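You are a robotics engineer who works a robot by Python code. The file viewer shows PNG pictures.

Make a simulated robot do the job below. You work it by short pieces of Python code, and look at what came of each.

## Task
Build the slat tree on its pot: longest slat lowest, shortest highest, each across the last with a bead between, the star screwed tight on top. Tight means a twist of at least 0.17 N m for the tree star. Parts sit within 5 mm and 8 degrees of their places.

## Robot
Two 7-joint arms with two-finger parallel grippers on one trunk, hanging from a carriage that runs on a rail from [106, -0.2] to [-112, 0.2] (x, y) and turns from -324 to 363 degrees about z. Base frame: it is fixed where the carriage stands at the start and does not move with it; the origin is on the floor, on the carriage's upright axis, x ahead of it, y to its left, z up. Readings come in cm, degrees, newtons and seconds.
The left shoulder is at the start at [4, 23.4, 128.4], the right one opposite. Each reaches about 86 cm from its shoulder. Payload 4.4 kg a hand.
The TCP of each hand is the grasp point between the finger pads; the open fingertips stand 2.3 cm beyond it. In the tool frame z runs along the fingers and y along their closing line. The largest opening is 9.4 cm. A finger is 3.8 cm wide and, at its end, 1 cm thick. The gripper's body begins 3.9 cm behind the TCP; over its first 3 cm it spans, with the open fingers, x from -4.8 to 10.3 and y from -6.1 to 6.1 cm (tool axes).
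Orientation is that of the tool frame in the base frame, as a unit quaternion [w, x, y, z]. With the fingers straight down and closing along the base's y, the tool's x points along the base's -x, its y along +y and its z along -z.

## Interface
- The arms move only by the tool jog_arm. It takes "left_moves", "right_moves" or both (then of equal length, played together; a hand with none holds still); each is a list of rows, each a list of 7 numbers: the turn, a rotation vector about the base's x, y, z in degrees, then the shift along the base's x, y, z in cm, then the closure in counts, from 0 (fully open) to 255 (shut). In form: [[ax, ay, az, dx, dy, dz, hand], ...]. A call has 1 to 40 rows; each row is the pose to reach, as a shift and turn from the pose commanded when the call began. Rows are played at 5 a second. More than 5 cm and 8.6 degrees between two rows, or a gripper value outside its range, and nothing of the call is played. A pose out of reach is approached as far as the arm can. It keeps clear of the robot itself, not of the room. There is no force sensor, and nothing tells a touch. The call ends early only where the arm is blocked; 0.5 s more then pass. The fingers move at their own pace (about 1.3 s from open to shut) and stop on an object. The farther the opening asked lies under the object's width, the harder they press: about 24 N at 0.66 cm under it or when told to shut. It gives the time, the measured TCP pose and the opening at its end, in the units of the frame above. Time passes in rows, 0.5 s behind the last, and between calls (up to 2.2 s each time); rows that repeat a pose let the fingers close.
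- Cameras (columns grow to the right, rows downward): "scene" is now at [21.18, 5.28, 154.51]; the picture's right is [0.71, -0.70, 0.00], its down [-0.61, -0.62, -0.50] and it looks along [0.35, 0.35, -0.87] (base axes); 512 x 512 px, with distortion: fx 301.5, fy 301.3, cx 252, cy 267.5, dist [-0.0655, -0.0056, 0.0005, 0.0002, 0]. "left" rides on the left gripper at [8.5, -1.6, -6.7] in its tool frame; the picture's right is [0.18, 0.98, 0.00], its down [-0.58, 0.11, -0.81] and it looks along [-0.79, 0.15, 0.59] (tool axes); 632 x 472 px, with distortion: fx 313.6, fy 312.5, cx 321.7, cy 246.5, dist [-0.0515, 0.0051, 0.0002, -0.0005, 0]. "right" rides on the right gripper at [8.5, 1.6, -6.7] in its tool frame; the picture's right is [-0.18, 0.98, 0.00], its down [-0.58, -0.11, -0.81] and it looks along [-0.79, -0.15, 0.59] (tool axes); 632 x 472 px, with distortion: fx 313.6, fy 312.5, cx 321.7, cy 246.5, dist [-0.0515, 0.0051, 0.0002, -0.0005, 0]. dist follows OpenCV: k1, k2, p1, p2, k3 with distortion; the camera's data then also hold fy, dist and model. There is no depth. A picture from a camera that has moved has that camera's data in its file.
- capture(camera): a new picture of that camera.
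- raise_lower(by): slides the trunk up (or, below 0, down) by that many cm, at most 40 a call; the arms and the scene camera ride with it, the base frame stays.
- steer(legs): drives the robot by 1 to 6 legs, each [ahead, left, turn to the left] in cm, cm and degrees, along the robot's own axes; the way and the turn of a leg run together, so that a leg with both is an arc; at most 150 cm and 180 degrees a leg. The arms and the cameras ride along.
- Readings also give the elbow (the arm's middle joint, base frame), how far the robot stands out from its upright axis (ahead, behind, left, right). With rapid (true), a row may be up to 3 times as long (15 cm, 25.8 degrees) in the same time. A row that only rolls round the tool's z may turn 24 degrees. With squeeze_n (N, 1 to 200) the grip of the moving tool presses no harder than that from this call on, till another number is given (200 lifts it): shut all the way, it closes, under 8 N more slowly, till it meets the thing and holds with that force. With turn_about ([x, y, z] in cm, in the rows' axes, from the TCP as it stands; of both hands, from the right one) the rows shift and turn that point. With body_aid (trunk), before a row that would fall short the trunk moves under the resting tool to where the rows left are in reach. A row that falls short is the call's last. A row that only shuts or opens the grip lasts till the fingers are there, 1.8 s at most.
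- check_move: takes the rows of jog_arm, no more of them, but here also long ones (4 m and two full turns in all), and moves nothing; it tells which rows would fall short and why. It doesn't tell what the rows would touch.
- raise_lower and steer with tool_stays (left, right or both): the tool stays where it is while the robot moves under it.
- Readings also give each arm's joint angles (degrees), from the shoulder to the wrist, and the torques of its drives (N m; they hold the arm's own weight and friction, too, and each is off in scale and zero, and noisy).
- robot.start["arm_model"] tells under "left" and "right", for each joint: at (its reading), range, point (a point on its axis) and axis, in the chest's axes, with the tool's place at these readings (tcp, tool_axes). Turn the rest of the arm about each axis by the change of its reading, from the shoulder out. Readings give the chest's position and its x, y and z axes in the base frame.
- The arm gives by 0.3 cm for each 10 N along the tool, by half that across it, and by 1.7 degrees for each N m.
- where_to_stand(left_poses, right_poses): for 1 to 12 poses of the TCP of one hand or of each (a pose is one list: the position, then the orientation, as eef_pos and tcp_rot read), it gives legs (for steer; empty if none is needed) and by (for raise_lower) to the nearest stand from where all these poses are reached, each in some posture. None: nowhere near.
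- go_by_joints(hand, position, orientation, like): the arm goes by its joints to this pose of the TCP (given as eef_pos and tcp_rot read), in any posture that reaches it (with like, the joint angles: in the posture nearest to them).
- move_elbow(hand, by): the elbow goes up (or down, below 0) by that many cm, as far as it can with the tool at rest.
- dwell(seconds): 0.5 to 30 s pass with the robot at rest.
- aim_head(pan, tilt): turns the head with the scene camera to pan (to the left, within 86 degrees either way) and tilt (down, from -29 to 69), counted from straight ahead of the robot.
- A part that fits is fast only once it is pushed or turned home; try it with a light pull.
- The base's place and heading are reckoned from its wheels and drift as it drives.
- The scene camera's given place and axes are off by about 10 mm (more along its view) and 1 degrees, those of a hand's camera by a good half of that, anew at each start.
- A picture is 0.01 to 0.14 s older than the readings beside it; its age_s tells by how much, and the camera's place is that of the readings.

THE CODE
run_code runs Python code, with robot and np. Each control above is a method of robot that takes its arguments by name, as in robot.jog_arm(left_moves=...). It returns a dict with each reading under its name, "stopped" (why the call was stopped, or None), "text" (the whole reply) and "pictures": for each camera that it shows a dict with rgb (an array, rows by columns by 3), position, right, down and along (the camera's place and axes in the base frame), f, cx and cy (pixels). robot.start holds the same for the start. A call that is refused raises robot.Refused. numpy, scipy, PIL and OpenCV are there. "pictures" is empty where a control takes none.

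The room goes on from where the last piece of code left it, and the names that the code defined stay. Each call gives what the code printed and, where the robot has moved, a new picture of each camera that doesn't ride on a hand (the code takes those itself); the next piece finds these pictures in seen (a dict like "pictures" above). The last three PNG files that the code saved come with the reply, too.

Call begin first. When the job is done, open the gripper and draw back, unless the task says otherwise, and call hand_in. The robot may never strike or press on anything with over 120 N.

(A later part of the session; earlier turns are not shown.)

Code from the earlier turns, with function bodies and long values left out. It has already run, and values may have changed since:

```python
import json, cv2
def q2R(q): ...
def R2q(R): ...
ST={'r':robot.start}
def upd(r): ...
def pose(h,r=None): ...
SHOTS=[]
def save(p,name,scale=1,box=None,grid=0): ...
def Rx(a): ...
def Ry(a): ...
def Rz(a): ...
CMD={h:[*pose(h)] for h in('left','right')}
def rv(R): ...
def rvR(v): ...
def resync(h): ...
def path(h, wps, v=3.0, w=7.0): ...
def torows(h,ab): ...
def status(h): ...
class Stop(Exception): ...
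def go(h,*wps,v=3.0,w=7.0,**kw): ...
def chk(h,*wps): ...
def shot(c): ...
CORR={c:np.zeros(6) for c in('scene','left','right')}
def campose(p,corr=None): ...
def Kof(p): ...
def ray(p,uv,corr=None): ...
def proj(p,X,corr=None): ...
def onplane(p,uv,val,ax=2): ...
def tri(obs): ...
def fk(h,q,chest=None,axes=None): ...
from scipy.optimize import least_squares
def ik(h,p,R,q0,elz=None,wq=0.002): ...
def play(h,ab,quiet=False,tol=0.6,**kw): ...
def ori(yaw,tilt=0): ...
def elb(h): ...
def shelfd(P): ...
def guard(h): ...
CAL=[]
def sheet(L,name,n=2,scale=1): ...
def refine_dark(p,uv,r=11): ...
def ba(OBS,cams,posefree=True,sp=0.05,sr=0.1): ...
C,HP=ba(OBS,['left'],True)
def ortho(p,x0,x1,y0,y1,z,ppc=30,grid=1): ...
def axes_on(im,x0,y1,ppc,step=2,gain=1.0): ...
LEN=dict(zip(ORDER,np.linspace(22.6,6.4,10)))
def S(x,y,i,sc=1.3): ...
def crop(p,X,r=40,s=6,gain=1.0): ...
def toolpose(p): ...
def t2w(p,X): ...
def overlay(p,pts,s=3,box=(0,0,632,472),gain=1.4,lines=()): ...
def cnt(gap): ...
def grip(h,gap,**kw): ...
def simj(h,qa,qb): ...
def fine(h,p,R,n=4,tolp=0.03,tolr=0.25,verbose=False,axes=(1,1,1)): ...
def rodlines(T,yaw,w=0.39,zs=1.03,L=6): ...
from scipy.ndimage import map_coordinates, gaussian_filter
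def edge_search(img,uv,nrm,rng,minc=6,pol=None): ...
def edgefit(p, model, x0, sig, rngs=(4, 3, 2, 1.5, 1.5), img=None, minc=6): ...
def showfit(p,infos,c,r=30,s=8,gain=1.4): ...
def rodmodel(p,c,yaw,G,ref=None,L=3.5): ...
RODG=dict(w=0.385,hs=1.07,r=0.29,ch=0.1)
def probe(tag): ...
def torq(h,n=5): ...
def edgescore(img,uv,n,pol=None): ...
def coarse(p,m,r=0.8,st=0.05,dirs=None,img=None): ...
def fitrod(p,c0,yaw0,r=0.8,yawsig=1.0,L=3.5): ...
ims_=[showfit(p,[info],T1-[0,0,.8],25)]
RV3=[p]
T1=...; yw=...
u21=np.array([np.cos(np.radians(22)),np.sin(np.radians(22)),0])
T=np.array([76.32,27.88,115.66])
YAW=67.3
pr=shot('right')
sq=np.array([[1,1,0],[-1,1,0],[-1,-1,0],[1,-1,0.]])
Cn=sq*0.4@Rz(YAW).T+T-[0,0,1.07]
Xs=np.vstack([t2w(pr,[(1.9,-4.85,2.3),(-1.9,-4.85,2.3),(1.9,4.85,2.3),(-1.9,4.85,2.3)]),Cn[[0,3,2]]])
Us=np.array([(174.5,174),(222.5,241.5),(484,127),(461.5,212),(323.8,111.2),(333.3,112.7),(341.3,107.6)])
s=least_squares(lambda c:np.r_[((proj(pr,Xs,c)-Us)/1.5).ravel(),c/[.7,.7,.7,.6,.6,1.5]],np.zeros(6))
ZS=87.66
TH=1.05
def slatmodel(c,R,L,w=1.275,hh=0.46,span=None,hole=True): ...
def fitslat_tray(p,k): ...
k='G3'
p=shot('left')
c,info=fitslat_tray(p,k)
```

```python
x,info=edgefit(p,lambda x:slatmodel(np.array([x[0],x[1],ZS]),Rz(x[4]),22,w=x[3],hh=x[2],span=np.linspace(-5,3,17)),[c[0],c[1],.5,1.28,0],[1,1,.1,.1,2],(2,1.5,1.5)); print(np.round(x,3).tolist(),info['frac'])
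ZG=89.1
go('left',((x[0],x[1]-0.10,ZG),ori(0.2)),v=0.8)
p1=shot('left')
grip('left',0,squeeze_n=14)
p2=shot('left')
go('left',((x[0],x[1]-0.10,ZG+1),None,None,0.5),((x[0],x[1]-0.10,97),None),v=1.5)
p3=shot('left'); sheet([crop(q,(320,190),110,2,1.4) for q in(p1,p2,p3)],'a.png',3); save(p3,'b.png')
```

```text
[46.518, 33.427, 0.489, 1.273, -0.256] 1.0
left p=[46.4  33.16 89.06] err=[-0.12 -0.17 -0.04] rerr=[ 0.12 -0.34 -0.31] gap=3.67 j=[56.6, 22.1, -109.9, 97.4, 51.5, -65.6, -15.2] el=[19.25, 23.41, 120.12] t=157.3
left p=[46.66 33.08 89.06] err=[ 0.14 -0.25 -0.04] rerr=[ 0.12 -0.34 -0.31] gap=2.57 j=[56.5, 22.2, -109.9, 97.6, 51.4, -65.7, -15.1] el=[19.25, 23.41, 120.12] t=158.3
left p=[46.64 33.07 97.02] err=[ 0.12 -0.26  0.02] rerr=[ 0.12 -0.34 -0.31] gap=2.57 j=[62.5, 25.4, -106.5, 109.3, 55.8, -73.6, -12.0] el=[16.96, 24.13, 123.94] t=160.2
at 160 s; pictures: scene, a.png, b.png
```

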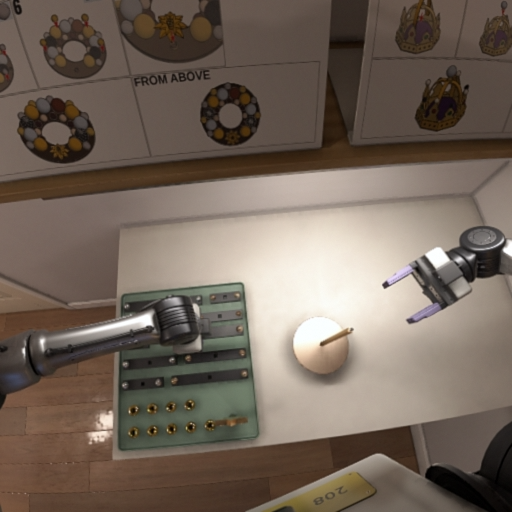

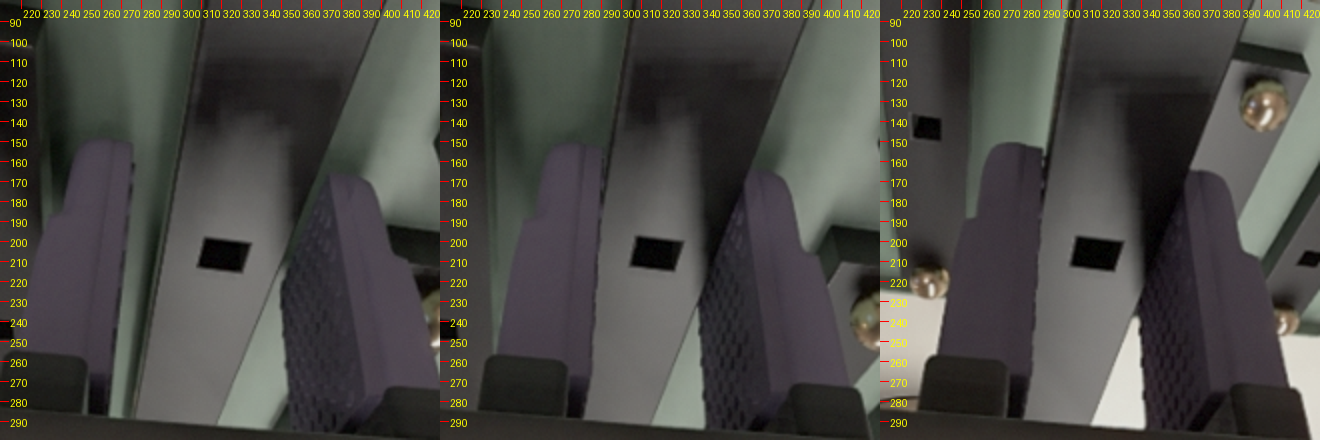

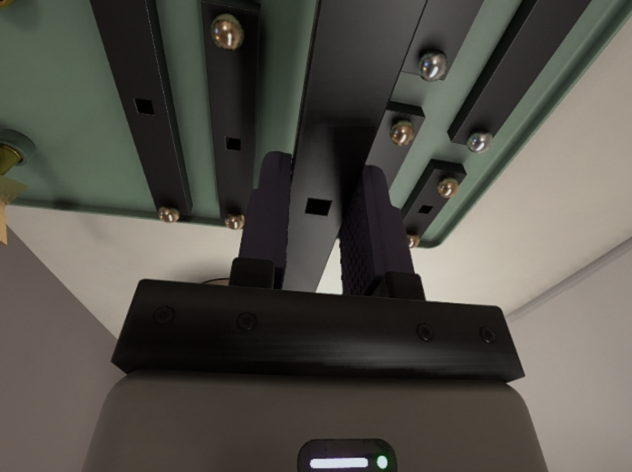

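```python
NOM={}
for h in('left','right'):
    L=[s for s in SHOTS if s['cam']==h and 'left_eef_pos' in s['read']]
    pos=np.mean([toolpose(s)[1].T@(s['position']-toolpose(s)[0]) for s in L],0)
    Rm=np.mean([toolpose(s)[1].T@np.stack([s['right'],s['down'],s['along']],1) for s in L],0)
    NOM[h]=(pos,Rm); print(h,len(L),pos,Rm)
def toolview(p):
    q=dict(p); pos,Rm=NOM[p['cam']]; q['position']=pos; q['right'],q['down'],q['along']=Rm.T; return q
def bestpose(p):
    # tool pose from the average of the TCP reading and the camera reading
    P,R=toolpose(p); return (P+p['position']-R@NOM[p['cam']][0])/2,R
def bestview(p):
    q=dict(p); P,R=bestpose(p); q['position']=P+R@NOM[p['cam']][0]; return q
HH=0.49
def fitheld(p,z,c0=(0,0.12),r=0.6):
    q=toolview(p); c=np.array([c0[0],c0[1],z]); d,s=coarse(q,slatmodel(c,np.eye(3),0,hh=HH),r); c=c+[d[0],d[1],0]
    x,info=edgefit(q,lambda x:slatmodel(np.array([x[0],x[1],z]),np.eye(3),0,hh=HH),c[:2],[1,1],(2,1.5,1.5))
    return np.array([x[0],x[1],z]),info
zt=np.mean([bestpose(p1)[0][2],bestpose(p2)[0][2],ZG])-ZS
print(zt,[fitheld(q,zt)[0] for q in(p1,p2,p3)])
HT=fitheld(p3,zt)[0]
RI=ori(YAW-90)
def target(zbot,R=None):  # TCP pose that puts the held part's lower hole centre on the rod axis at height zbot
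    R=RI if R is None else R
    return np.array([T[0],T[1],zbot])-R@(HT+[0,0,TH])
go('left',((52,31,110),ori(-10)),((60,31,121),RI)); guard('left')
go('left',(target(T[2]+3),RI),v=2,quiet=True); go('left',(target(T[2]+1),RI),v=0.7); guard('left')
pl=shot('left'); pr=shot('right'); print(fitheld(pl,zt)[0])
save(pr,'b.png',1.5); sheet([crop(pr,T,30,9,1.8),crop(pl,(320,205),30,9,1.5)],'a.png')
```

```text
left 43 [ 8.53 -1.58 -6.75] [[ 0.18 -0.58 -0.79]
 [ 0.98  0.11  0.15]
 [ 0.   -0.81  0.59]]
right 2 [ 8.38  1.51 -6.56] [[-0.18 -0.58 -0.79]
 [ 0.98 -0.11 -0.15]
 [ 0.   -0.81  0.59]]
1.4089854355440536 [array([-0.02,  0.18,  1.41]), array([-0.01,  0.01,  1.41]), array([-0.01,  0.01,  1.41])]
left p=[ 60.07  30.74 121.03] err=[ 0.07 -0.26  0.03] rerr=[-0.25 -0.07 -0.37] gap=2.57 j=[82.4, 5.9, -90.2, 120.9, 83.2, -93.0, -12.8] el=[27.41, 33.69, 135.87] t=162.6
left p=[ 76.32  27.73 119.07] err=[ 0.01 -0.15 -0.05] rerr=[-0.13 -0.09 -0.37] gap=2.57 j=[79.9, -19.9, -93.8, 101.4, 80.8, -91.5, -6.2] el=[44.58, 34.37, 134.98] t=165.7
[0.08 0.03 1.41]
at 166 s; pictures: scene, b.png, a.png
```

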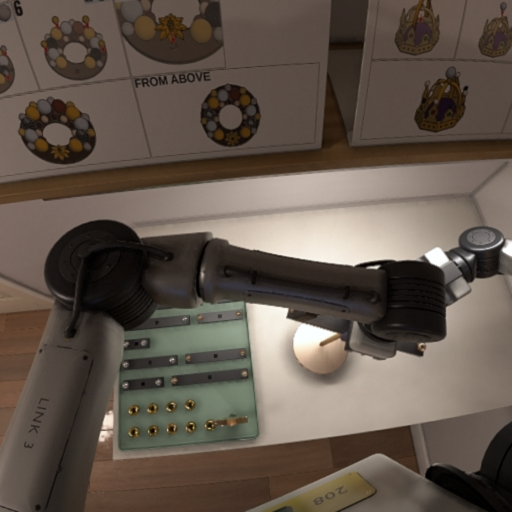

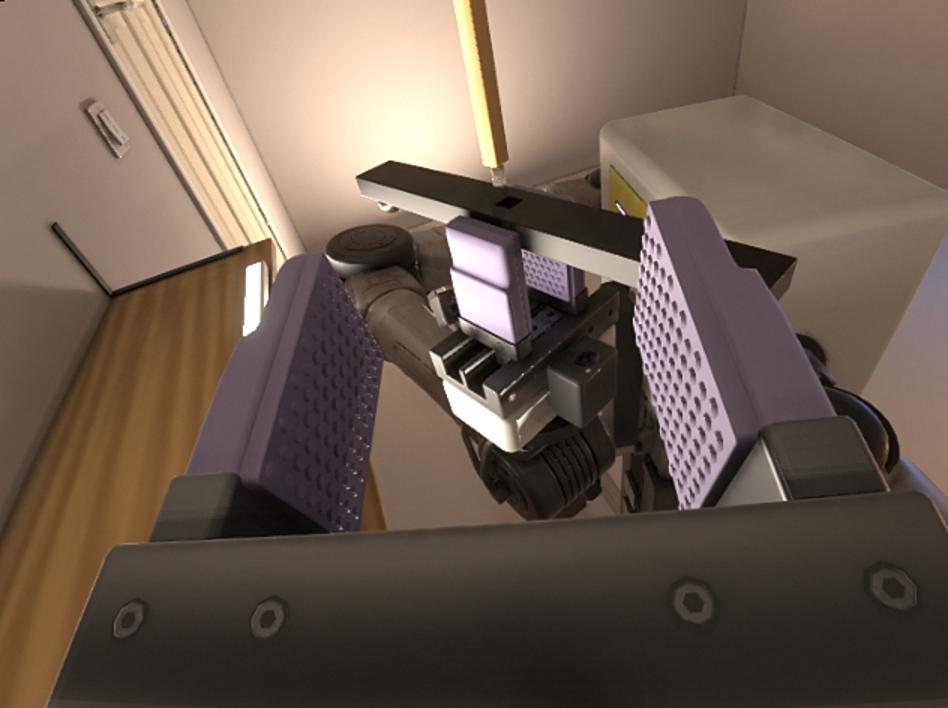

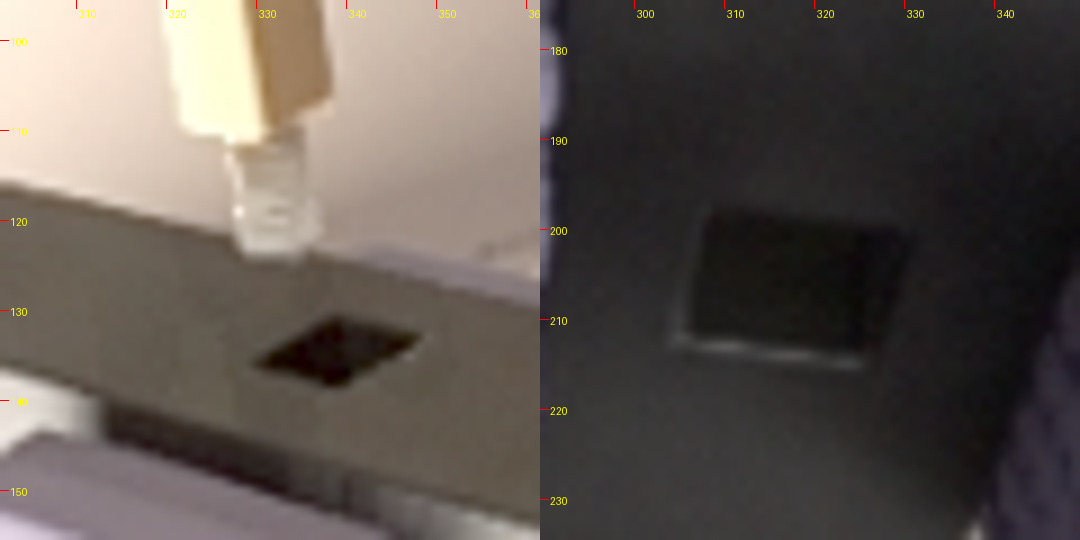

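```python
EZ=np.array([0,0,1.])
def obsaxes(p):
    o,_=campose(p); d=T-o; d[2]=0; d/=np.linalg.norm(d); return d,np.array([-d[1],d[0],0])
def rodobs_model(p,c,zlo=0.1,zhi=3.0,top=True):
    d,lat=obsaxes(p); Cn=sq*0.4@Rz(YAW).T; il=(Cn@lat).argmax(); ir=(Cn@lat).argmin(); im=(Cn@d).argmin()
    Cn=Cn+c-EZ*RODG['hs']; X=[];Tn=[]
    for i in (il,im,ir):
        for z in np.linspace(zlo,zhi,12): X.append(Cn[i]-EZ*z); Tn.append(EZ)
    if top:
        for i in (il,ir):
            for t in np.linspace(0.2,0.8,7): X.append(Cn[i]+(Cn[im]-Cn[i])*t); Tn.append(Cn[im]-Cn[i])
    return np.array(X),np.array(Tn)
def gam(p,g=1.0): return (255*(p['rgb']/255.)**(1/g)).astype(np.float32)
def fitrod_obs(p,r=(0.6,0.5)):
    d,lat=obsaxes(p); g,s=coarse(p,rodobs_model(p,T),r,0.04,[lat,EZ])
    x,info=edgefit(p,lambda x:rodobs_model(p,T+lat*x[0]+EZ*x[1]),g,[1,1],(1.5,1.5,1.5))
    return x,info
def holeobs_model(p,c,yaw,near_only=False):
    d,lat=obsaxes(p); X,Tn=slatmodel(c,Rz(yaw),0,hh=HH)
    if near_only: k=((X-c)@d<0)|(np.abs((X-c)@lat)>0.46); X,Tn=X[k],Tn[k]
    uv=proj(p,X); t=proj(p,X+Tn*0.01)-uv; n=np.stack([-t[:,1],t[:,0]],1)
    return X,Tn,np.sign(((uv-proj(p,c))*n).sum(1))
def fithole_obs(p,z0,l0,yaw,r=(0.5,0.4),near_only=False):
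    d,lat=obsaxes(p); c=np.array([T[0],T[1],z0])+lat*l0; img=gam(p,1.8)
    g,s=coarse(p,holeobs_model(p,c,yaw,near_only),r,0.04,[lat,EZ],img=img)
    x,info=edgefit(p,lambda x:holeobs_model(p,c+lat*x[0]+EZ*x[1],yaw,near_only),g,[1,1],(1.5,1.5,1.5),img=img)
    return x+[l0,z0-T[2]],info
def holenow(pl):
    P,R=bestpose(pl); return P+R@(HT+[0,0,TH])-T
def measure(near_only=False,show=True):
    global pl,pr
    pl=shot('left'); pr=shot('right'); d,lat=obsaxes(pr); hn=holenow(pl)
    xr,i1=fitrod_obs(pr); xh,i2=fithole_obs(pr,T[2]+hn[2]+xr[1],xr[0],YAW,near_only=near_only)
    rel=xh-xr
    print(f"rod obs {xr} fr {i1['frac']:.2f} | hole-rod: lat {rel[0]:.2f} dz {rel[1]:.2f} fr {i2['frac']:.2f} | by readings: along {hn@d:.2f} lat {hn@lat:.2f} dz {hn[2]:.2f}")
    if show: sheet([showfit(pr,[i1,i2],T-[0,0,.4],25,9,1.8),crop(toolview(pl),HT,25,9,1.8)],'a.png')
    return rel,hn
rel,hn=measure()
```

```text
rod obs [ 0.12 -0.07] fr 0.62 | hole-rod: lat 0.27 dz 0.75 fr 1.00 | by readings: along -0.01 lat 0.18 dz 0.92
at 166 s; pictures: a.png
```

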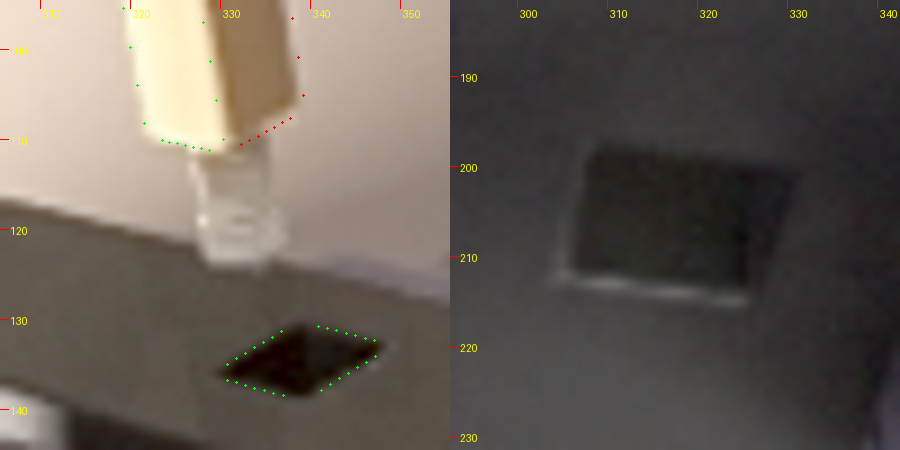

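```python
def rodobs_model(p,c,zlo=0.1,zhi=3.0,top=True):
    d,lat=obsaxes(p); Cn=sq*0.385@Rz(YAW).T; il=(Cn@lat).argmax(); ir=(Cn@lat).argmin(); im=(Cn@d).argmin()
    Cn=Cn+c-EZ*RODG['hs']; X=[];Tn=[]
    for i in (il,ir):
        for z in np.linspace(zlo,zhi,14): X.append(Cn[i]-EZ*z); Tn.append(EZ)
    if top:
        for i in (il,ir):
            for t in np.linspace(0.15,0.7,7): X.append(Cn[i]+(Cn[im]-Cn[i])*t); Tn.append(Cn[im]-Cn[i])
    return np.array(X),np.array(Tn)
# slat thickness from the side view
d,lat=obsaxes(pr); cb=T+lat*(0.12+rel[0])+EZ*(rel[1]-0.07)
def m(x):
    X=[];Tn=[]; R=Rz(YAW-90+x[2])
    for s_ in np.linspace(-10,-3,15):
        for (y,z) in ((1.275,0),(1.275,x[0]),(-1.275,0)): X.append(cb+R@[s_,y,z+x[1]]); Tn.append(R@[1,0,0])
    return np.array(X),np.array(Tn)
x,info=edgefit(pr,m,[1.15,0,0],[.3,.3,1],(3,2,1.5)); print('TH',x,info['frac'])
im1=showfit(pr,[info],(275,130),45,5)
def nudge(dl=0,da=0,dz=0,v=0.3):
    d,lat=obsaxes(pr); go('left',(CMD['left'][0]+lat*dl+d*da+EZ*dz,None),v=v,quiet=True)
rel,hn=measure(show=False)
nudge(-rel[0],0,-(rel[1]-0.3)); rel,hn=measure(); im1.save('b.png')
```

```text
TH [ 1.16  0.01 -1.  ] 0.9555555555555556
rod obs [ 0.09 -0.08] fr 0.90 | hole-rod: lat 0.29 dz 0.75 fr 1.00 | by readings: along -0.01 lat 0.18 dz 0.92
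rod obs [ 0.1  -0.07] fr 0.83 | hole-rod: lat -0.01 dz 0.23 fr 1.00 | by readings: along -0.06 lat -0.07 dz 0.50
at 167 s; pictures: scene, a.png, b.png
```

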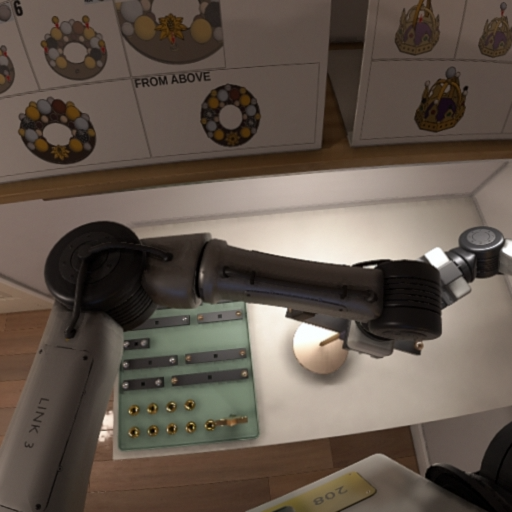

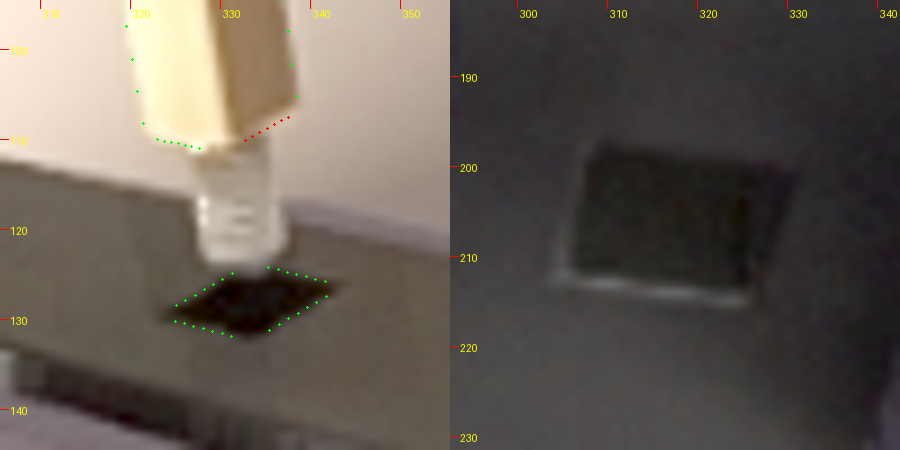

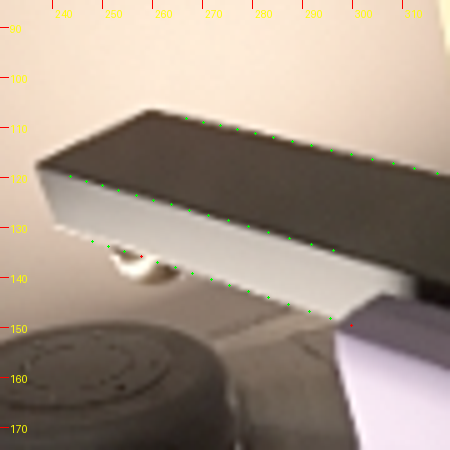

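```python
TH=1.2
nudge(0,0,-1.08); rel,hn=measure(near_only=True)
```

```text
rod obs [ 0.1  -0.07] fr 0.98 | hole-rod: lat -0.02 dz -0.81 fr 0.67 | by readings: along 0.05 lat -0.14 dz -0.62
at 168 s; pictures: scene, a.png
```

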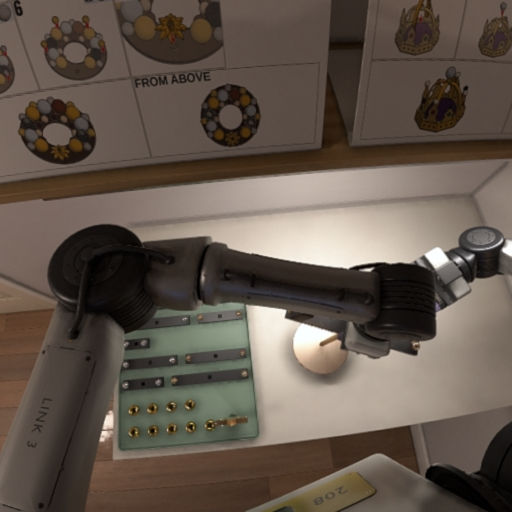

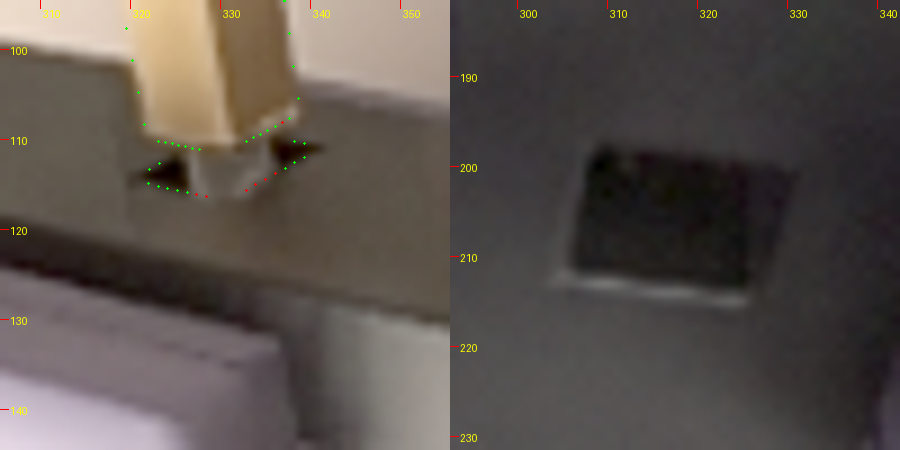

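```python
def enh(p,c,r=25,s=9):
    u,v=(proj(p,c) if len(c)==3 else np.array(c)); q=dict(p); a=p['rgb'].astype(float); P=a[max(0,int(v)-r):int(v)+r,max(0,int(u)-r):int(u)+r]
    lo,hi=np.percentile(P,0.5),np.percentile(P,85); q['rgb']=np.clip((a-lo)/(hi-lo+1)*200,0,255).astype(np.uint8); return crop(q,(u,v),r,s,1.6)
e0=enh(toolview(pl),HT)
nudge(0,0,-0.5,v=0.15); rel,hn=measure(near_only=True,show=False)
sheet([e0,enh(toolview(pl),HT),crop(pr,T-[0,0,1],25,9,1.8)],'a.png',3)
```

```text
rod obs [ 0.1  -0.51] fr 0.95 | hole-rod: lat 0.85 dz -0.88 fr 0.33 | by readings: along -0.03 lat -0.14 dz -1.07
at 169 s; pictures: scene, a.png
```

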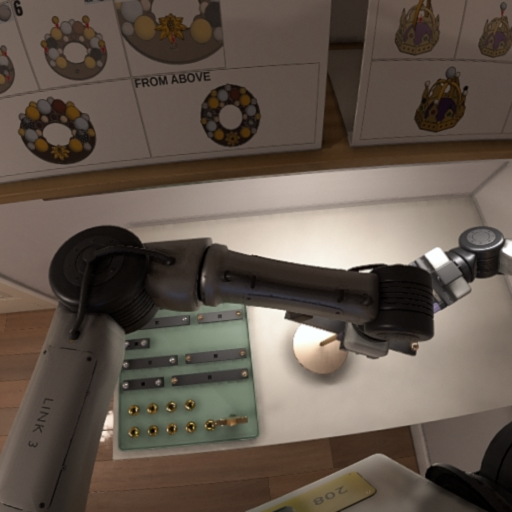

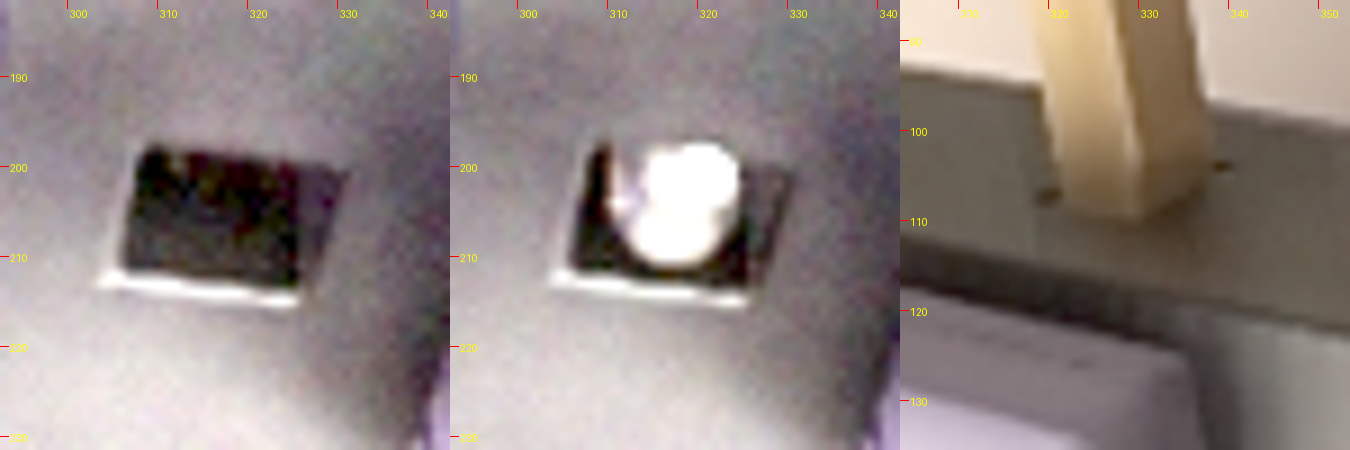

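```python
nudge(0,0,-4.0,v=0.5); print(status('left'))
pl=shot('left'); pr=shot('right'); sheet([crop(pl,(320,220),80,3,1.5),crop(pr,(325,80),80,3,1.5)],'a.png')
```

```text
left p=[ 76.33  28.08 113.02] err=[ 0.11 -0.07 -0.07] rerr=[-0.16 -0.2  -0.37] gap=2.57 j=[75.1, -19.3, -100.3, 98.8, 75.5, -86.9, -8.0] el=[44.22, 33.59, 131.67] t=170.5
at 171 s; pictures: scene, a.png
```

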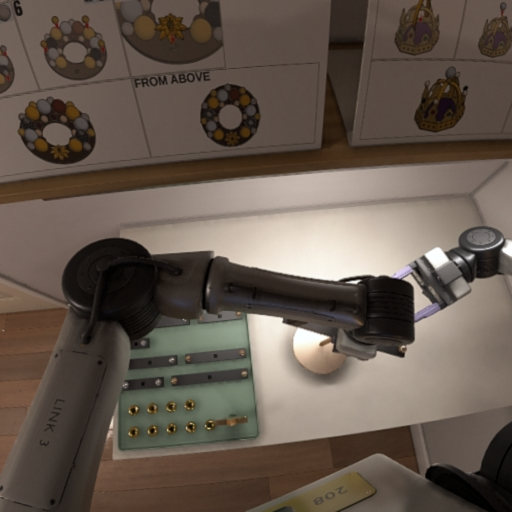

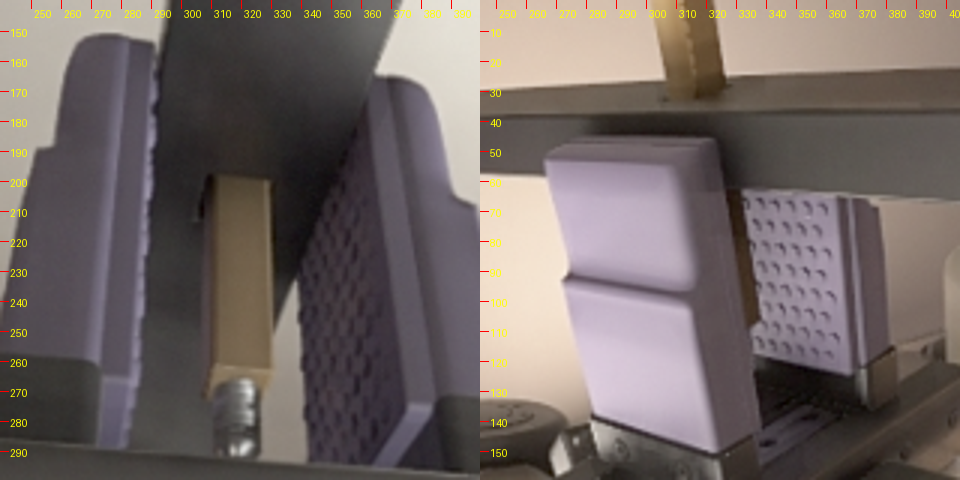

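```python
grip('left',4.2,quiet=True); go('left',(None,None),(None,None),quiet=True)
pl=shot('left')
go('left',((T[0],T[1],120),None),v=1.5)
pl2=shot('left'); sheet([pl,pl2],'a.png')
```

```text
left p=[ 76.42  27.83 120.04] err=[ 0.1  -0.05  0.04] rerr=[-0.16 -0.2  -0.37] gap=4.16 j=[80.2, -19.8, -92.5, 101.6, 81.3, -92.5, -6.3] el=[44.11, 34.05, 135.12] t=173.5
at 173 s; pictures: scene, a.png
```

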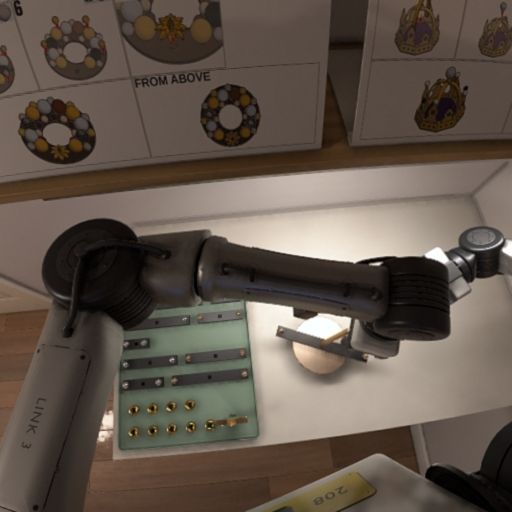

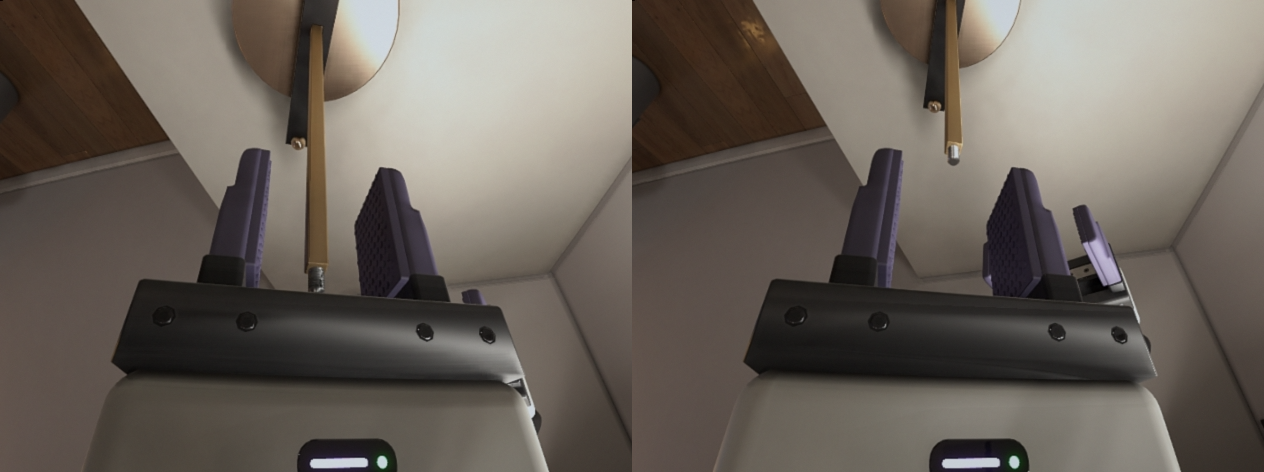

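```python
T1,yw,info=fitrod(pl2,T,YAW,yawsig=3,L=2); print('rod',T1,yw,info['frac'])
def stackmodel(c,yaw,L,pitch=0,xmin=2.0):
    R=Rz(yaw)@Ry(pitch); X=[];Tn=[]
    for s_ in np.r_[np.linspace(xmin,L/2-0.2,12),-np.linspace(xmin,L/2-0.2,12)]:
        for y in (1.275,-1.275): X.append([s_,y,0]); Tn.append([1,0,0])
    for s_ in (-L/2,L/2):
        for y in (-1.1,-.9,.9,1.1): X.append([s_,y,0]); Tn.append([0,1,0])
    return np.array(X)@R.T+c,np.array(Tn,float)@R.T
def fitstack(p,k,z0,yaw0,dz=0.5,dy=18):
    p=bestview(p) if p['cam']!='scene' else p; img=gam(p,1.3); best=None
    for yw in np.arange(yaw0-dy,yaw0+dy+.1,1.0):
        g,s=coarse(p,stackmodel(np.array([T[0],T[1],z0]),yw,LEN[k]),(dz,0.15),0.15,[EZ,Rz(yw)[:,1]],img=img)
        if best is None or s>best[0]: best=(s,yw,g)
    _,yw,g=best; o=Rz(yw)[:,1]*g[1]
    x,info=edgefit(p,lambda x:stackmodel(np.array([T[0]+x[0],T[1]+x[1],x[2]]),x[3],LEN[k],x[4]),[o[0],o[1],z0+g[0],yw,0],[.1,.1,1,5,2],(2,1.5,1.5),img=img)
    return x,info
go('left',((T[0]-4,T[1],122),ori(0)),((62,24,112),ori(22,-12))); guard('left')
p=shot('left'); x,info=fitstack(p,'G3',92.2,YAW-90); print('G3',x,info['frac'],'yaw err',x[3]-(YAW-90))
showfit(bestview(p),[info],(320,130),130,3).save('a.png')
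cc=[(423,62),(364,73),(307,84),(250,95),(193,107),(424,127),(372,137),(319,147),(266,158)]
BP=[onplane(CAL[7],uv,87.7) for uv in cc]; print(np.array(BP))
axes_on(ortho(CAL[7],26,56,8,22,87.7,45),26,22,45,gain=1.3).save('b.png')
```

```text
rod [ 76.44  27.99 115.66] 69.32992643236706 1.0
left p=[ 61.98  23.91 111.95] err=[-0.02 -0.09 -0.05] rerr=[ 0.3  -0.09 -0.42] gap=4.16 j=[69.1, 7.2, -101.1, 130.7, 57.2, -84.5, 41.8] el=[27.55, 31.2, 127.03] t=175.8
G3 [  0.06   0.15  92.07 -23.9   -0.62] 0.8035714285714286 yaw err -1.200999765902722
[[28.97 12.34 87.7 ]
 [33.76 12.32 87.7 ]
 [38.34 12.28 87.7 ]
 [42.9  12.2  87.7 ]
 [47.52 12.16 87.7 ]
 [29.05 17.39 87.7 ]
 [33.66 17.36 87.7 ]
 [38.32 17.3  87.7 ]
 [42.98 17.29 87.7 ]]
at 176 s; pictures: scene, a.png, b.png
```

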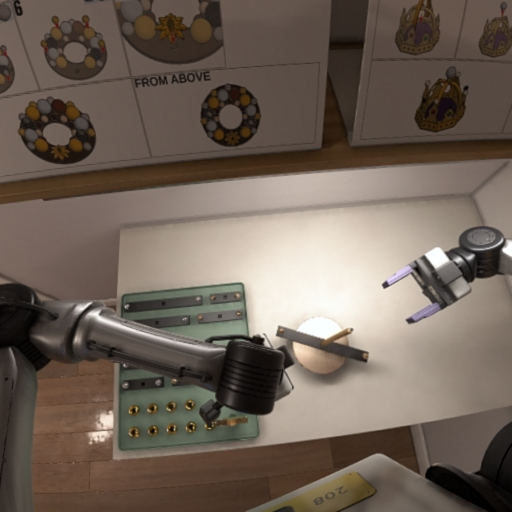

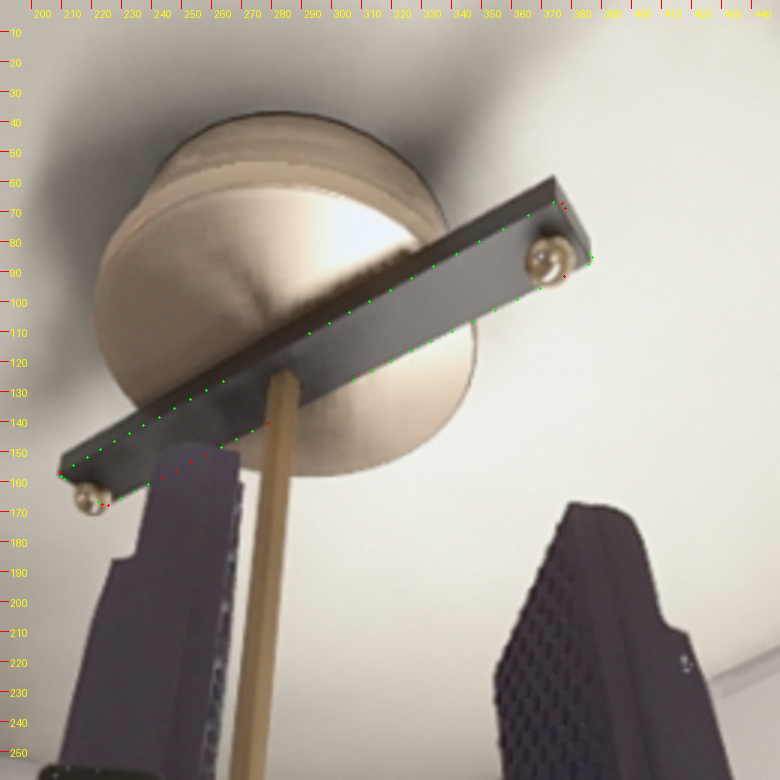

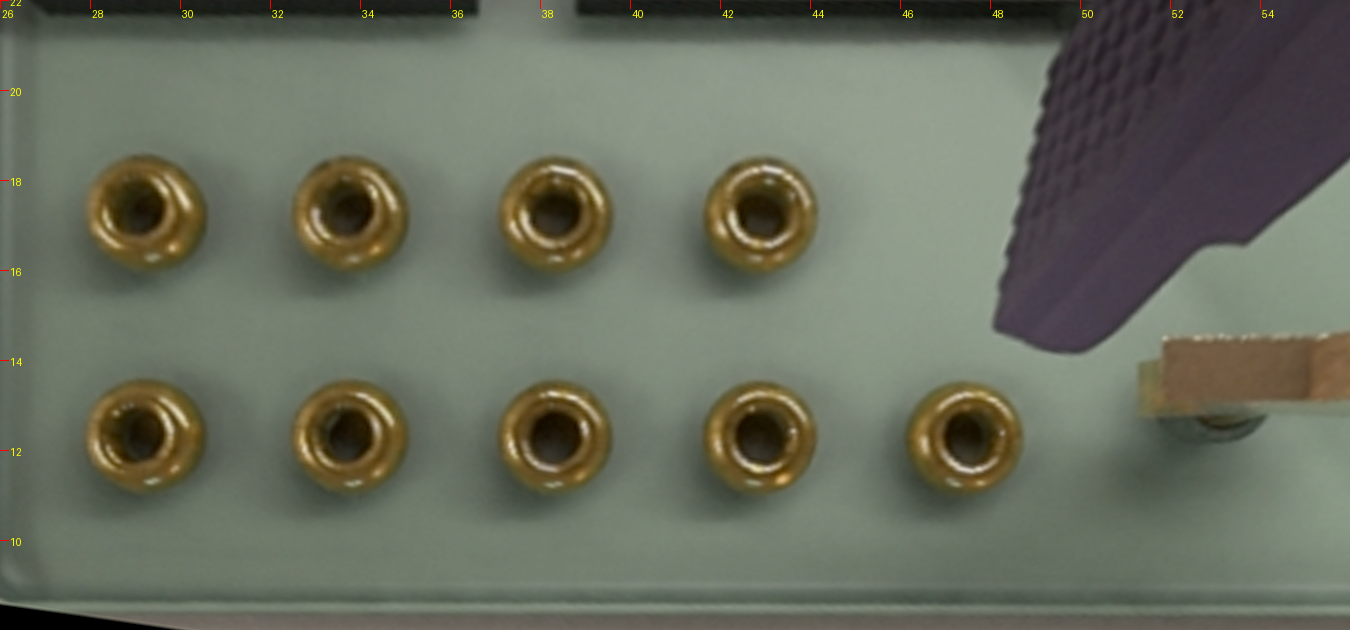

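```python
STACK={'G3':x.copy()}
BP=[np.array([x_,y_,87.1]) for x_,y_ in [(42.9,17.3),(38.3,17.3),(33.7,17.35),(29.1,17.35),(29.1,12.35),(33.7,12.3),(38.3,12.3),(42.9,12.25),(47.45,12.25)]]
BG=dict(a=0.7,b=0.58,c=0.65)
def beadmodel(p,c,G=None,ths=None,axis=EZ):
    G=G or BG; o,_=campose(p); c=np.array(c,float); v=c-o; D=np.linalg.norm(v); v/=D
    e1=np.cross(v,axis); e1/=np.linalg.norm(e1); e2=np.cross(e1,v)
    ths=np.radians(np.arange(0,360,7.5) if ths is None else ths)
    m=np.cos(ths)[:,None]*e1+np.sin(ths)[:,None]*e2; n=m-v*(1.15/D); n/=np.linalg.norm(n,axis=1,keepdims=True)
    nz=n@axis; nh=n-nz[:,None]*axis; h=np.linalg.norm(nh,axis=1)
    X=c+G['a']*nh/h[:,None]+(G['b']**2*nh+G['c']**2*nz[:,None]*axis)/np.sqrt(G['b']**2*h*h+G['c']**2*nz*nz)[:,None]
    return X,np.cross(v,m)
def goldimg(p):
    a=cv2.GaussianBlur(p['rgb'].astype(np.float32),(0,0),0.5); g=255*(a[...,0]-a[...,2])/(a[...,0]+a[...,2]+20)
    return np.dstack([g,a.mean(2)*0.7,g*0]).astype(np.float32)
go('left',((48,25,104),ori(5)),((BP[0][0],BP[0][1],97),ori(0),cnt(3.9)),((BP[0][0],BP[0][1],92),None)); guard('left')
p=bestview(shot('left'))
def fitbead(p,c0,r=0.5,ths=None):
    c0=np.array(c0,float); img=goldimg(p); g,s=coarse(p,beadmodel(p,c0,ths=ths),r,img=img); c0=c0+[g[0],g[1],0]
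    x,info=edgefit(p,lambda x:beadmodel(p,[x[0],x[1],c0[2]],ths=ths),c0[:2],[1,1],(2.5,1.5,1.5))
    return np.array([x[0],x[1],c0[2]]),info
ims_=[]
for q,B_ in ((p,BP[0]),(bestview(CAL[7]),BP[0]),(bestview(CAL[6]),BP[2])):
    c,info=fitbead(q,B_); 
    x,info=edgefit(q,lambda x:beadmodel(q,[x[0],x[1],87.1],dict(a=x[2],b=x[3],c=x[4])),[c[0],c[1],.7,.58,.65],[1,1,.2,.2,.2],(3,2,1.5)); print(c,x,info['frac'])
    ims_.append(showfit(q,[info],c,36,6))
sheet(ims_,'a.png',3)
```

```text
left p=[43.02 17.06 91.96] err=[ 0.12 -0.24 -0.04] rerr=[-0.23 -0.23 -0.46] gap=3.86 j=[57.7, 32.7, -125.6, 124.4, 33.7, -69.5, 6.9] el=[13.58, 19.44, 121.71] t=178.6
[42.95 17.42 87.1 ] [42.85 17.44  0.66  0.56  0.6 ] 0.5416666666666666
[43.11 17.38 87.1 ] [43.15 17.26  0.64  0.55  0.59] 0.75
[33.77 17.41 87.1 ] [33.79 17.41  0.68  0.61  0.42] 0.7083333333333334
at 179 s; pictures: scene, a.png
```

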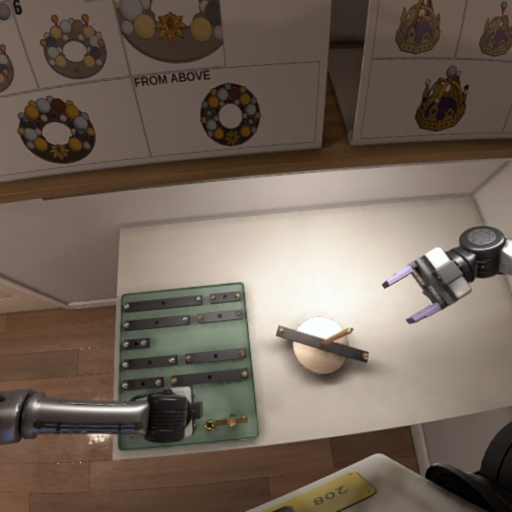

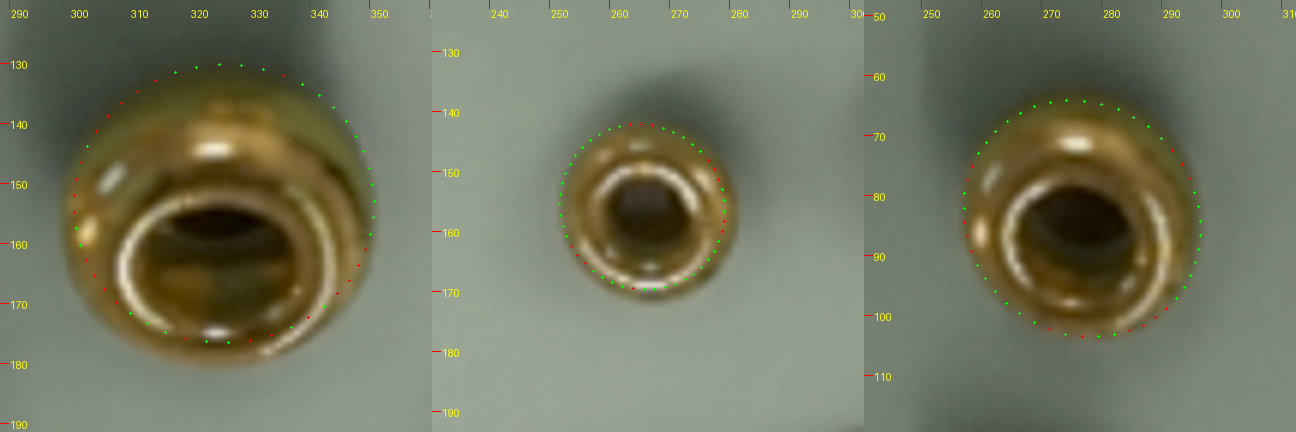

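```python
from scipy.ndimage import grey_closing
def goldimg(p):
    a=cv2.GaussianBlur(p['rgb'].astype(np.float32),(0,0),0.6); g=(a[...,0]+0.3*a[...,1]-1.3*a[...,2])/(a[...,0]+a[...,2]+15)
    g=np.clip(g,0.08,0.32); g=cv2.morphologyEx(g,cv2.MORPH_CLOSE,cv2.getStructuringElement(cv2.MORPH_ELLIPSE,(7,7)))
    g=(g-0.08)/0.24*120; return np.dstack([g,g,g]).astype(np.float32)
def withpol(p,m,c):
    X,Tn=m; uv=proj(p,X); t=proj(p,X+Tn*0.01)-uv; n=np.stack([-t[:,1],t[:,0]],1)
    return X,Tn,-np.sign(((uv-proj(p,np.array(c,float)))*n).sum(1))
def fitbead(p,c0,r=0.5,ths=None,axis=EZ):
    c0=np.array(c0,float); img=goldimg(p); g,s=coarse(p,withpol(p,beadmodel(p,c0,ths=ths,axis=axis),c0),r,img=img); c0=c0+[g[0],g[1],0]
    x,info=edgefit(p,lambda x:withpol(p,beadmodel(p,[x[0],x[1],c0[2]],ths=ths,axis=axis),c0),c0[:2],[1,1],(2.5,1.5,1.5),img=img)
    return np.array([x[0],x[1],c0[2]]),info
ims_=[]
for q,B_ in ((p,BP[0]),(bestview(CAL[7]),BP[0]),(bestview(CAL[6]),BP[2])):
    c,info=fitbead(q,B_); 
    x,info=edgefit(q,lambda x:withpol(q,beadmodel(q,[x[0],x[1],87.1],dict(a=x[2],b=x[3],c=x[4])),c),[c[0],c[1],.7,.58,.65],[1,1,.2,.2,.2],(3,2,1.5),img=goldimg(q)); print(c,x,info['frac'])
    ims_.append(showfit(q,[info],c,36,5))
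sheet(ims_,'a.png',3)
```

```text
[42.93 17.39 87.1 ] [42.98 17.4   0.8   0.49  0.73] 1.0
[43.05 17.31 87.1 ] [43.06 17.32  0.78  0.52  0.97] 1.0
[33.68 17.39 87.1 ] [33.72 17.39  0.76  0.54  0.75] 1.0
at 179 s; pictures: a.png
```

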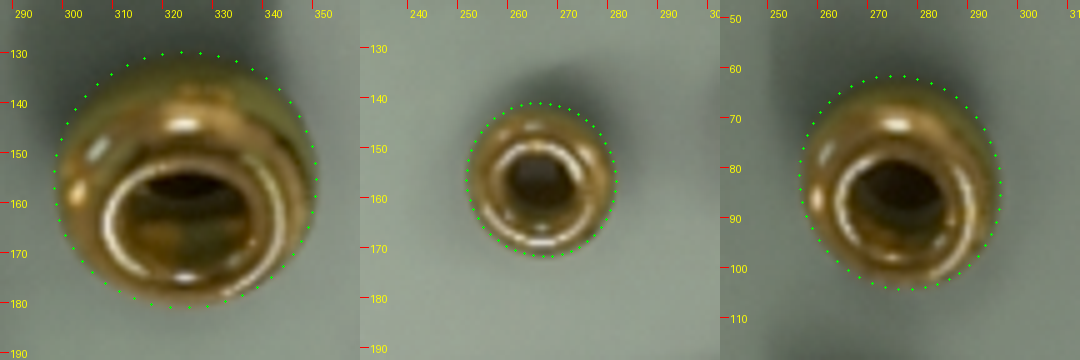

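```python
BG=dict(a=0.79,b=0.5,c=0.72); ZB=87.13; ZGB=89.0
c,info=fitbead(p,[*BP[0][:2],ZB]); print(c)
go('left',((c[0],c[1],ZGB),ori(0)),v=0.8)
p1=shot('left'); grip('left',0,squeeze_n=14); p2=shot('left')
go('left',((c[0],c[1],ZGB+1),None,None,0.5),((c[0],c[1]+1,97),None),v=2)
p3=shot('left')
zt=np.mean([bestpose(p1)[0][2],bestpose(p2)[0][2],ZGB])-ZB
THS=np.r_[np.arange(35,146,5),np.arange(215,326,5)]
ims_=[]
for q in (p1,p2,p3):
    HT,info=fitbead(toolview(q),[0,0,zt],ths=THS); print(HT,info['frac']); ims_.append(showfit(toolview(q),[info],HT,45,4))
sheet(ims_,'b.png',3)
TH=0.68
T=np.array([76.33,27.97,115.66])
go('left',((45,25,105),ori(-10)),((60,30,121),RI),quiet=True); guard('left')
go('left',(target(T[2]+3),RI),v=2,quiet=True); go('left',(target(T[2]+0.8),RI),v=0.7); guard('left')
pl=shot('left'); pr=shot('right'); sheet([crop(pr,T,40,6,1.3),crop(pl,(320,195),48,5,1.5)],'a.png')
```

```text
[42.96 17.4  87.13]
left p=[43.13 17.12 88.97] err=[ 0.17 -0.28 -0.03] rerr=[-0.23 -0.23 -0.46] gap=3.86 j=[55.1, 31.7, -125.9, 119.2, 32.2, -66.6, 5.8] el=[14.14, 18.9, 120.54] t=179.7
left p=[43.14 17.12 88.99] err=[ 0.18 -0.28 -0.01] rerr=[-0.23 -0.23 -0.46] gap=2.41 j=[55.1, 31.7, -125.9, 119.2, 32.2, -66.6, 5.8] el=[14.14, 18.9, 120.54] t=181.1
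left p=[42.87 18.33 97.01] err=[-0.09 -0.07  0.01] rerr=[-0.23 -0.23 -0.46] gap=2.38 j=[62.2, 34.5, -122.5, 131.0, 39.1, -73.9, 6.2] el=[12.25, 20.12, 124.28] t=182.8
[-0.01  0.24  1.89] 1.0
[-0.01  0.01  1.89] 0.8478260869565217
[-0.03  0.01  1.89] 0.9130434782608695
left p=[ 76.34  27.92 118.94] err=[ 0.04 -0.06 -0.09] rerr=[-0.25 -0.07 -0.48] gap=2.38 j=[86.8, -20.4, -97.3, 101.4, 85.9, -84.3, -5.7] el=[44.65, 34.65, 138.55] t=189.2
at 189 s; pictures: scene, b.png, a.png
```

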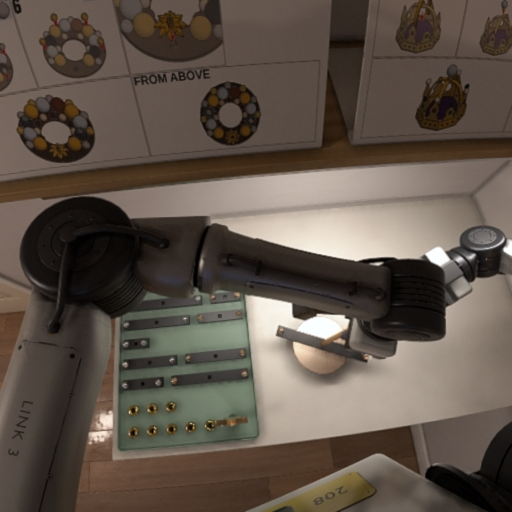

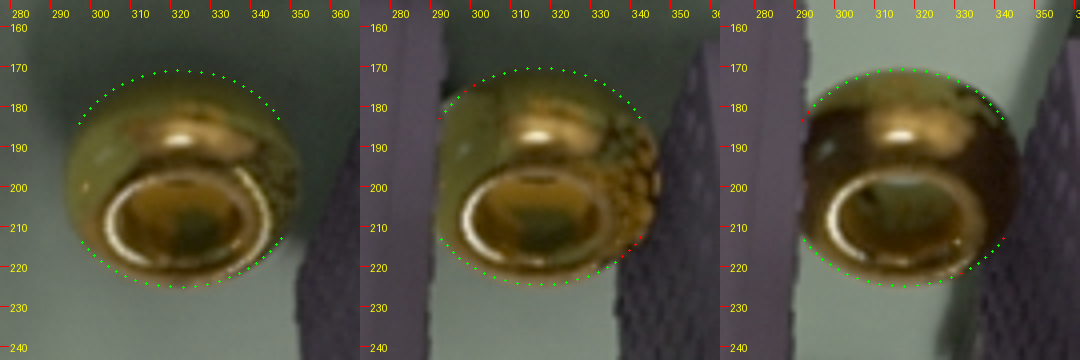

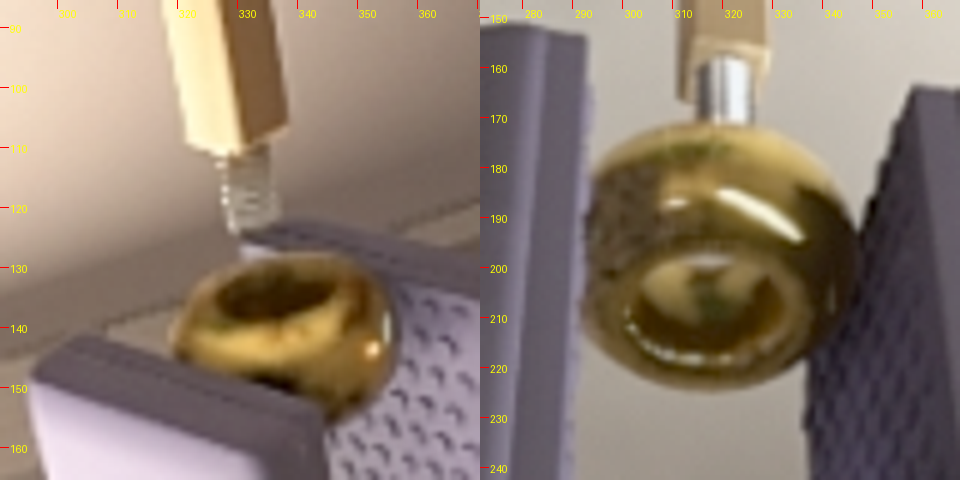

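```python
def beadobs_model(p,c,rh=0.63,zh=0.62):
    X,Tn=beadmodel(p,c,dict(a=0.79,b=0.48,c=0.68),ths=np.r_[np.arange(175,366,7)])
    th=np.radians(np.arange(0,360,15)); u=np.stack([np.cos(th),np.sin(th),0*th],1)
    Xh,Th,pol=withpol(p,(c-EZ*zh+u*rh,np.cross(EZ,u)),c-EZ*zh)
    return np.vstack([X,Xh]),np.vstack([Tn,Th]),np.r_[np.zeros(len(X)),-pol]
def fitbead_obs(p,z0,l0,r=(0.5,0.35)):
    d,lat=obsaxes(p); c=np.array([T[0],T[1],z0+TH])+lat*l0
    g,s=coarse(p,beadobs_model(p,c),r,0.04,[lat,EZ])
    x,info=edgefit(p,lambda x:beadobs_model(p,c+lat*x[0]+EZ*x[1]),g,[1,1],(1.5,1.5,1.5))
    return x+[l0,z0-T[2]],info
def rodleft(pl):
    # rod in the left picture: offsets along the tool's y and x (for the read height)
    q=bestview(pl); P,R=bestpose(pl); ax,ay=R[:,0].copy(),R[:,1].copy(); ax[2]=ay[2]=0
    def m(c):
        X,Tn=rodmodel(q,c,YAW,RODG,(T,YAW),L=2.5); return X[:-21],Tn[:-21]
    g,s=coarse(q,m(T),(0.4,0.4),0.04,[ax,ay])
    x,info=edgefit(q,lambda x:m(T+ax*x[0]+ay*x[1]),g,[1,1],(1.5,1.5,1.5))
    return T+ax*x[0]+ay*x[1],info,q
def measure_bead(show=True):
    global pl,pr
    pl=shot('left'); pr=shot('right'); d,lat=obsaxes(pr); hn=holenow(pl); P,R=bestpose(pl)
    xr,i1=fitrod_obs(pr); xh,i2=fitbead_obs(pr,T[2]+hn[2]-0.1+xr[1],xr[0]); rel=xh-xr
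    Tl,i3,q=rodleft(pl); el=hn+T-Tl
    oR=campose(pr)[0]; vR=(T-oR)/np.linalg.norm(T-oR); upR=np.cross(vR,lat); upR*=np.sign(upR[2])
    oL=campose(q)[0]; vL=(T-EZ-oL); vL/=np.linalg.norm(vL); lL=np.cross(EZ,vL); lL/=np.linalg.norm(lL); uL=np.cross(vL,lL)
    eR=lat*rel[0]+EZ*rel[1]
    A=[lat/.03,upR/.08,lL/.03,uL/.1,*(np.eye(3)/.15)]; b=[lat@eR/.03,upR@eR/.08,lL@el/.03,uL@el/.1,*(hn/.15)]
    e=np.linalg.lstsq(np.array(A),np.array(b),rcond=None)[0]
    print(f"rod obs {xr} fr {i1['frac']:.2f} | obs lat,dz {rel} fr {i2['frac']:.2f} | left {el} fr {i3['frac']:.2f} | read {hn} => e {e} (along {e@d:.2f} lat {e@lat:.2f})")
    if show: sheet([showfit(pr,[i1,i2],T,36,6,1.3),showfit(q,[i3],T-EZ*0.5,36,6,1.3)],'a.png')
    return e
e=measure_bead()
```

```text
rod obs [ 0.17 -0.08] fr 0.88 | obs lat,dz [0.13 0.73] fr 0.69 | left [ 0.08 -0.15  0.69] fr 1.00 | read [ 0.04 -0.05  0.69] => e [ 0.02 -0.13  0.74] (along 0.02 lat 0.13)
at 189 s; pictures: a.png
```

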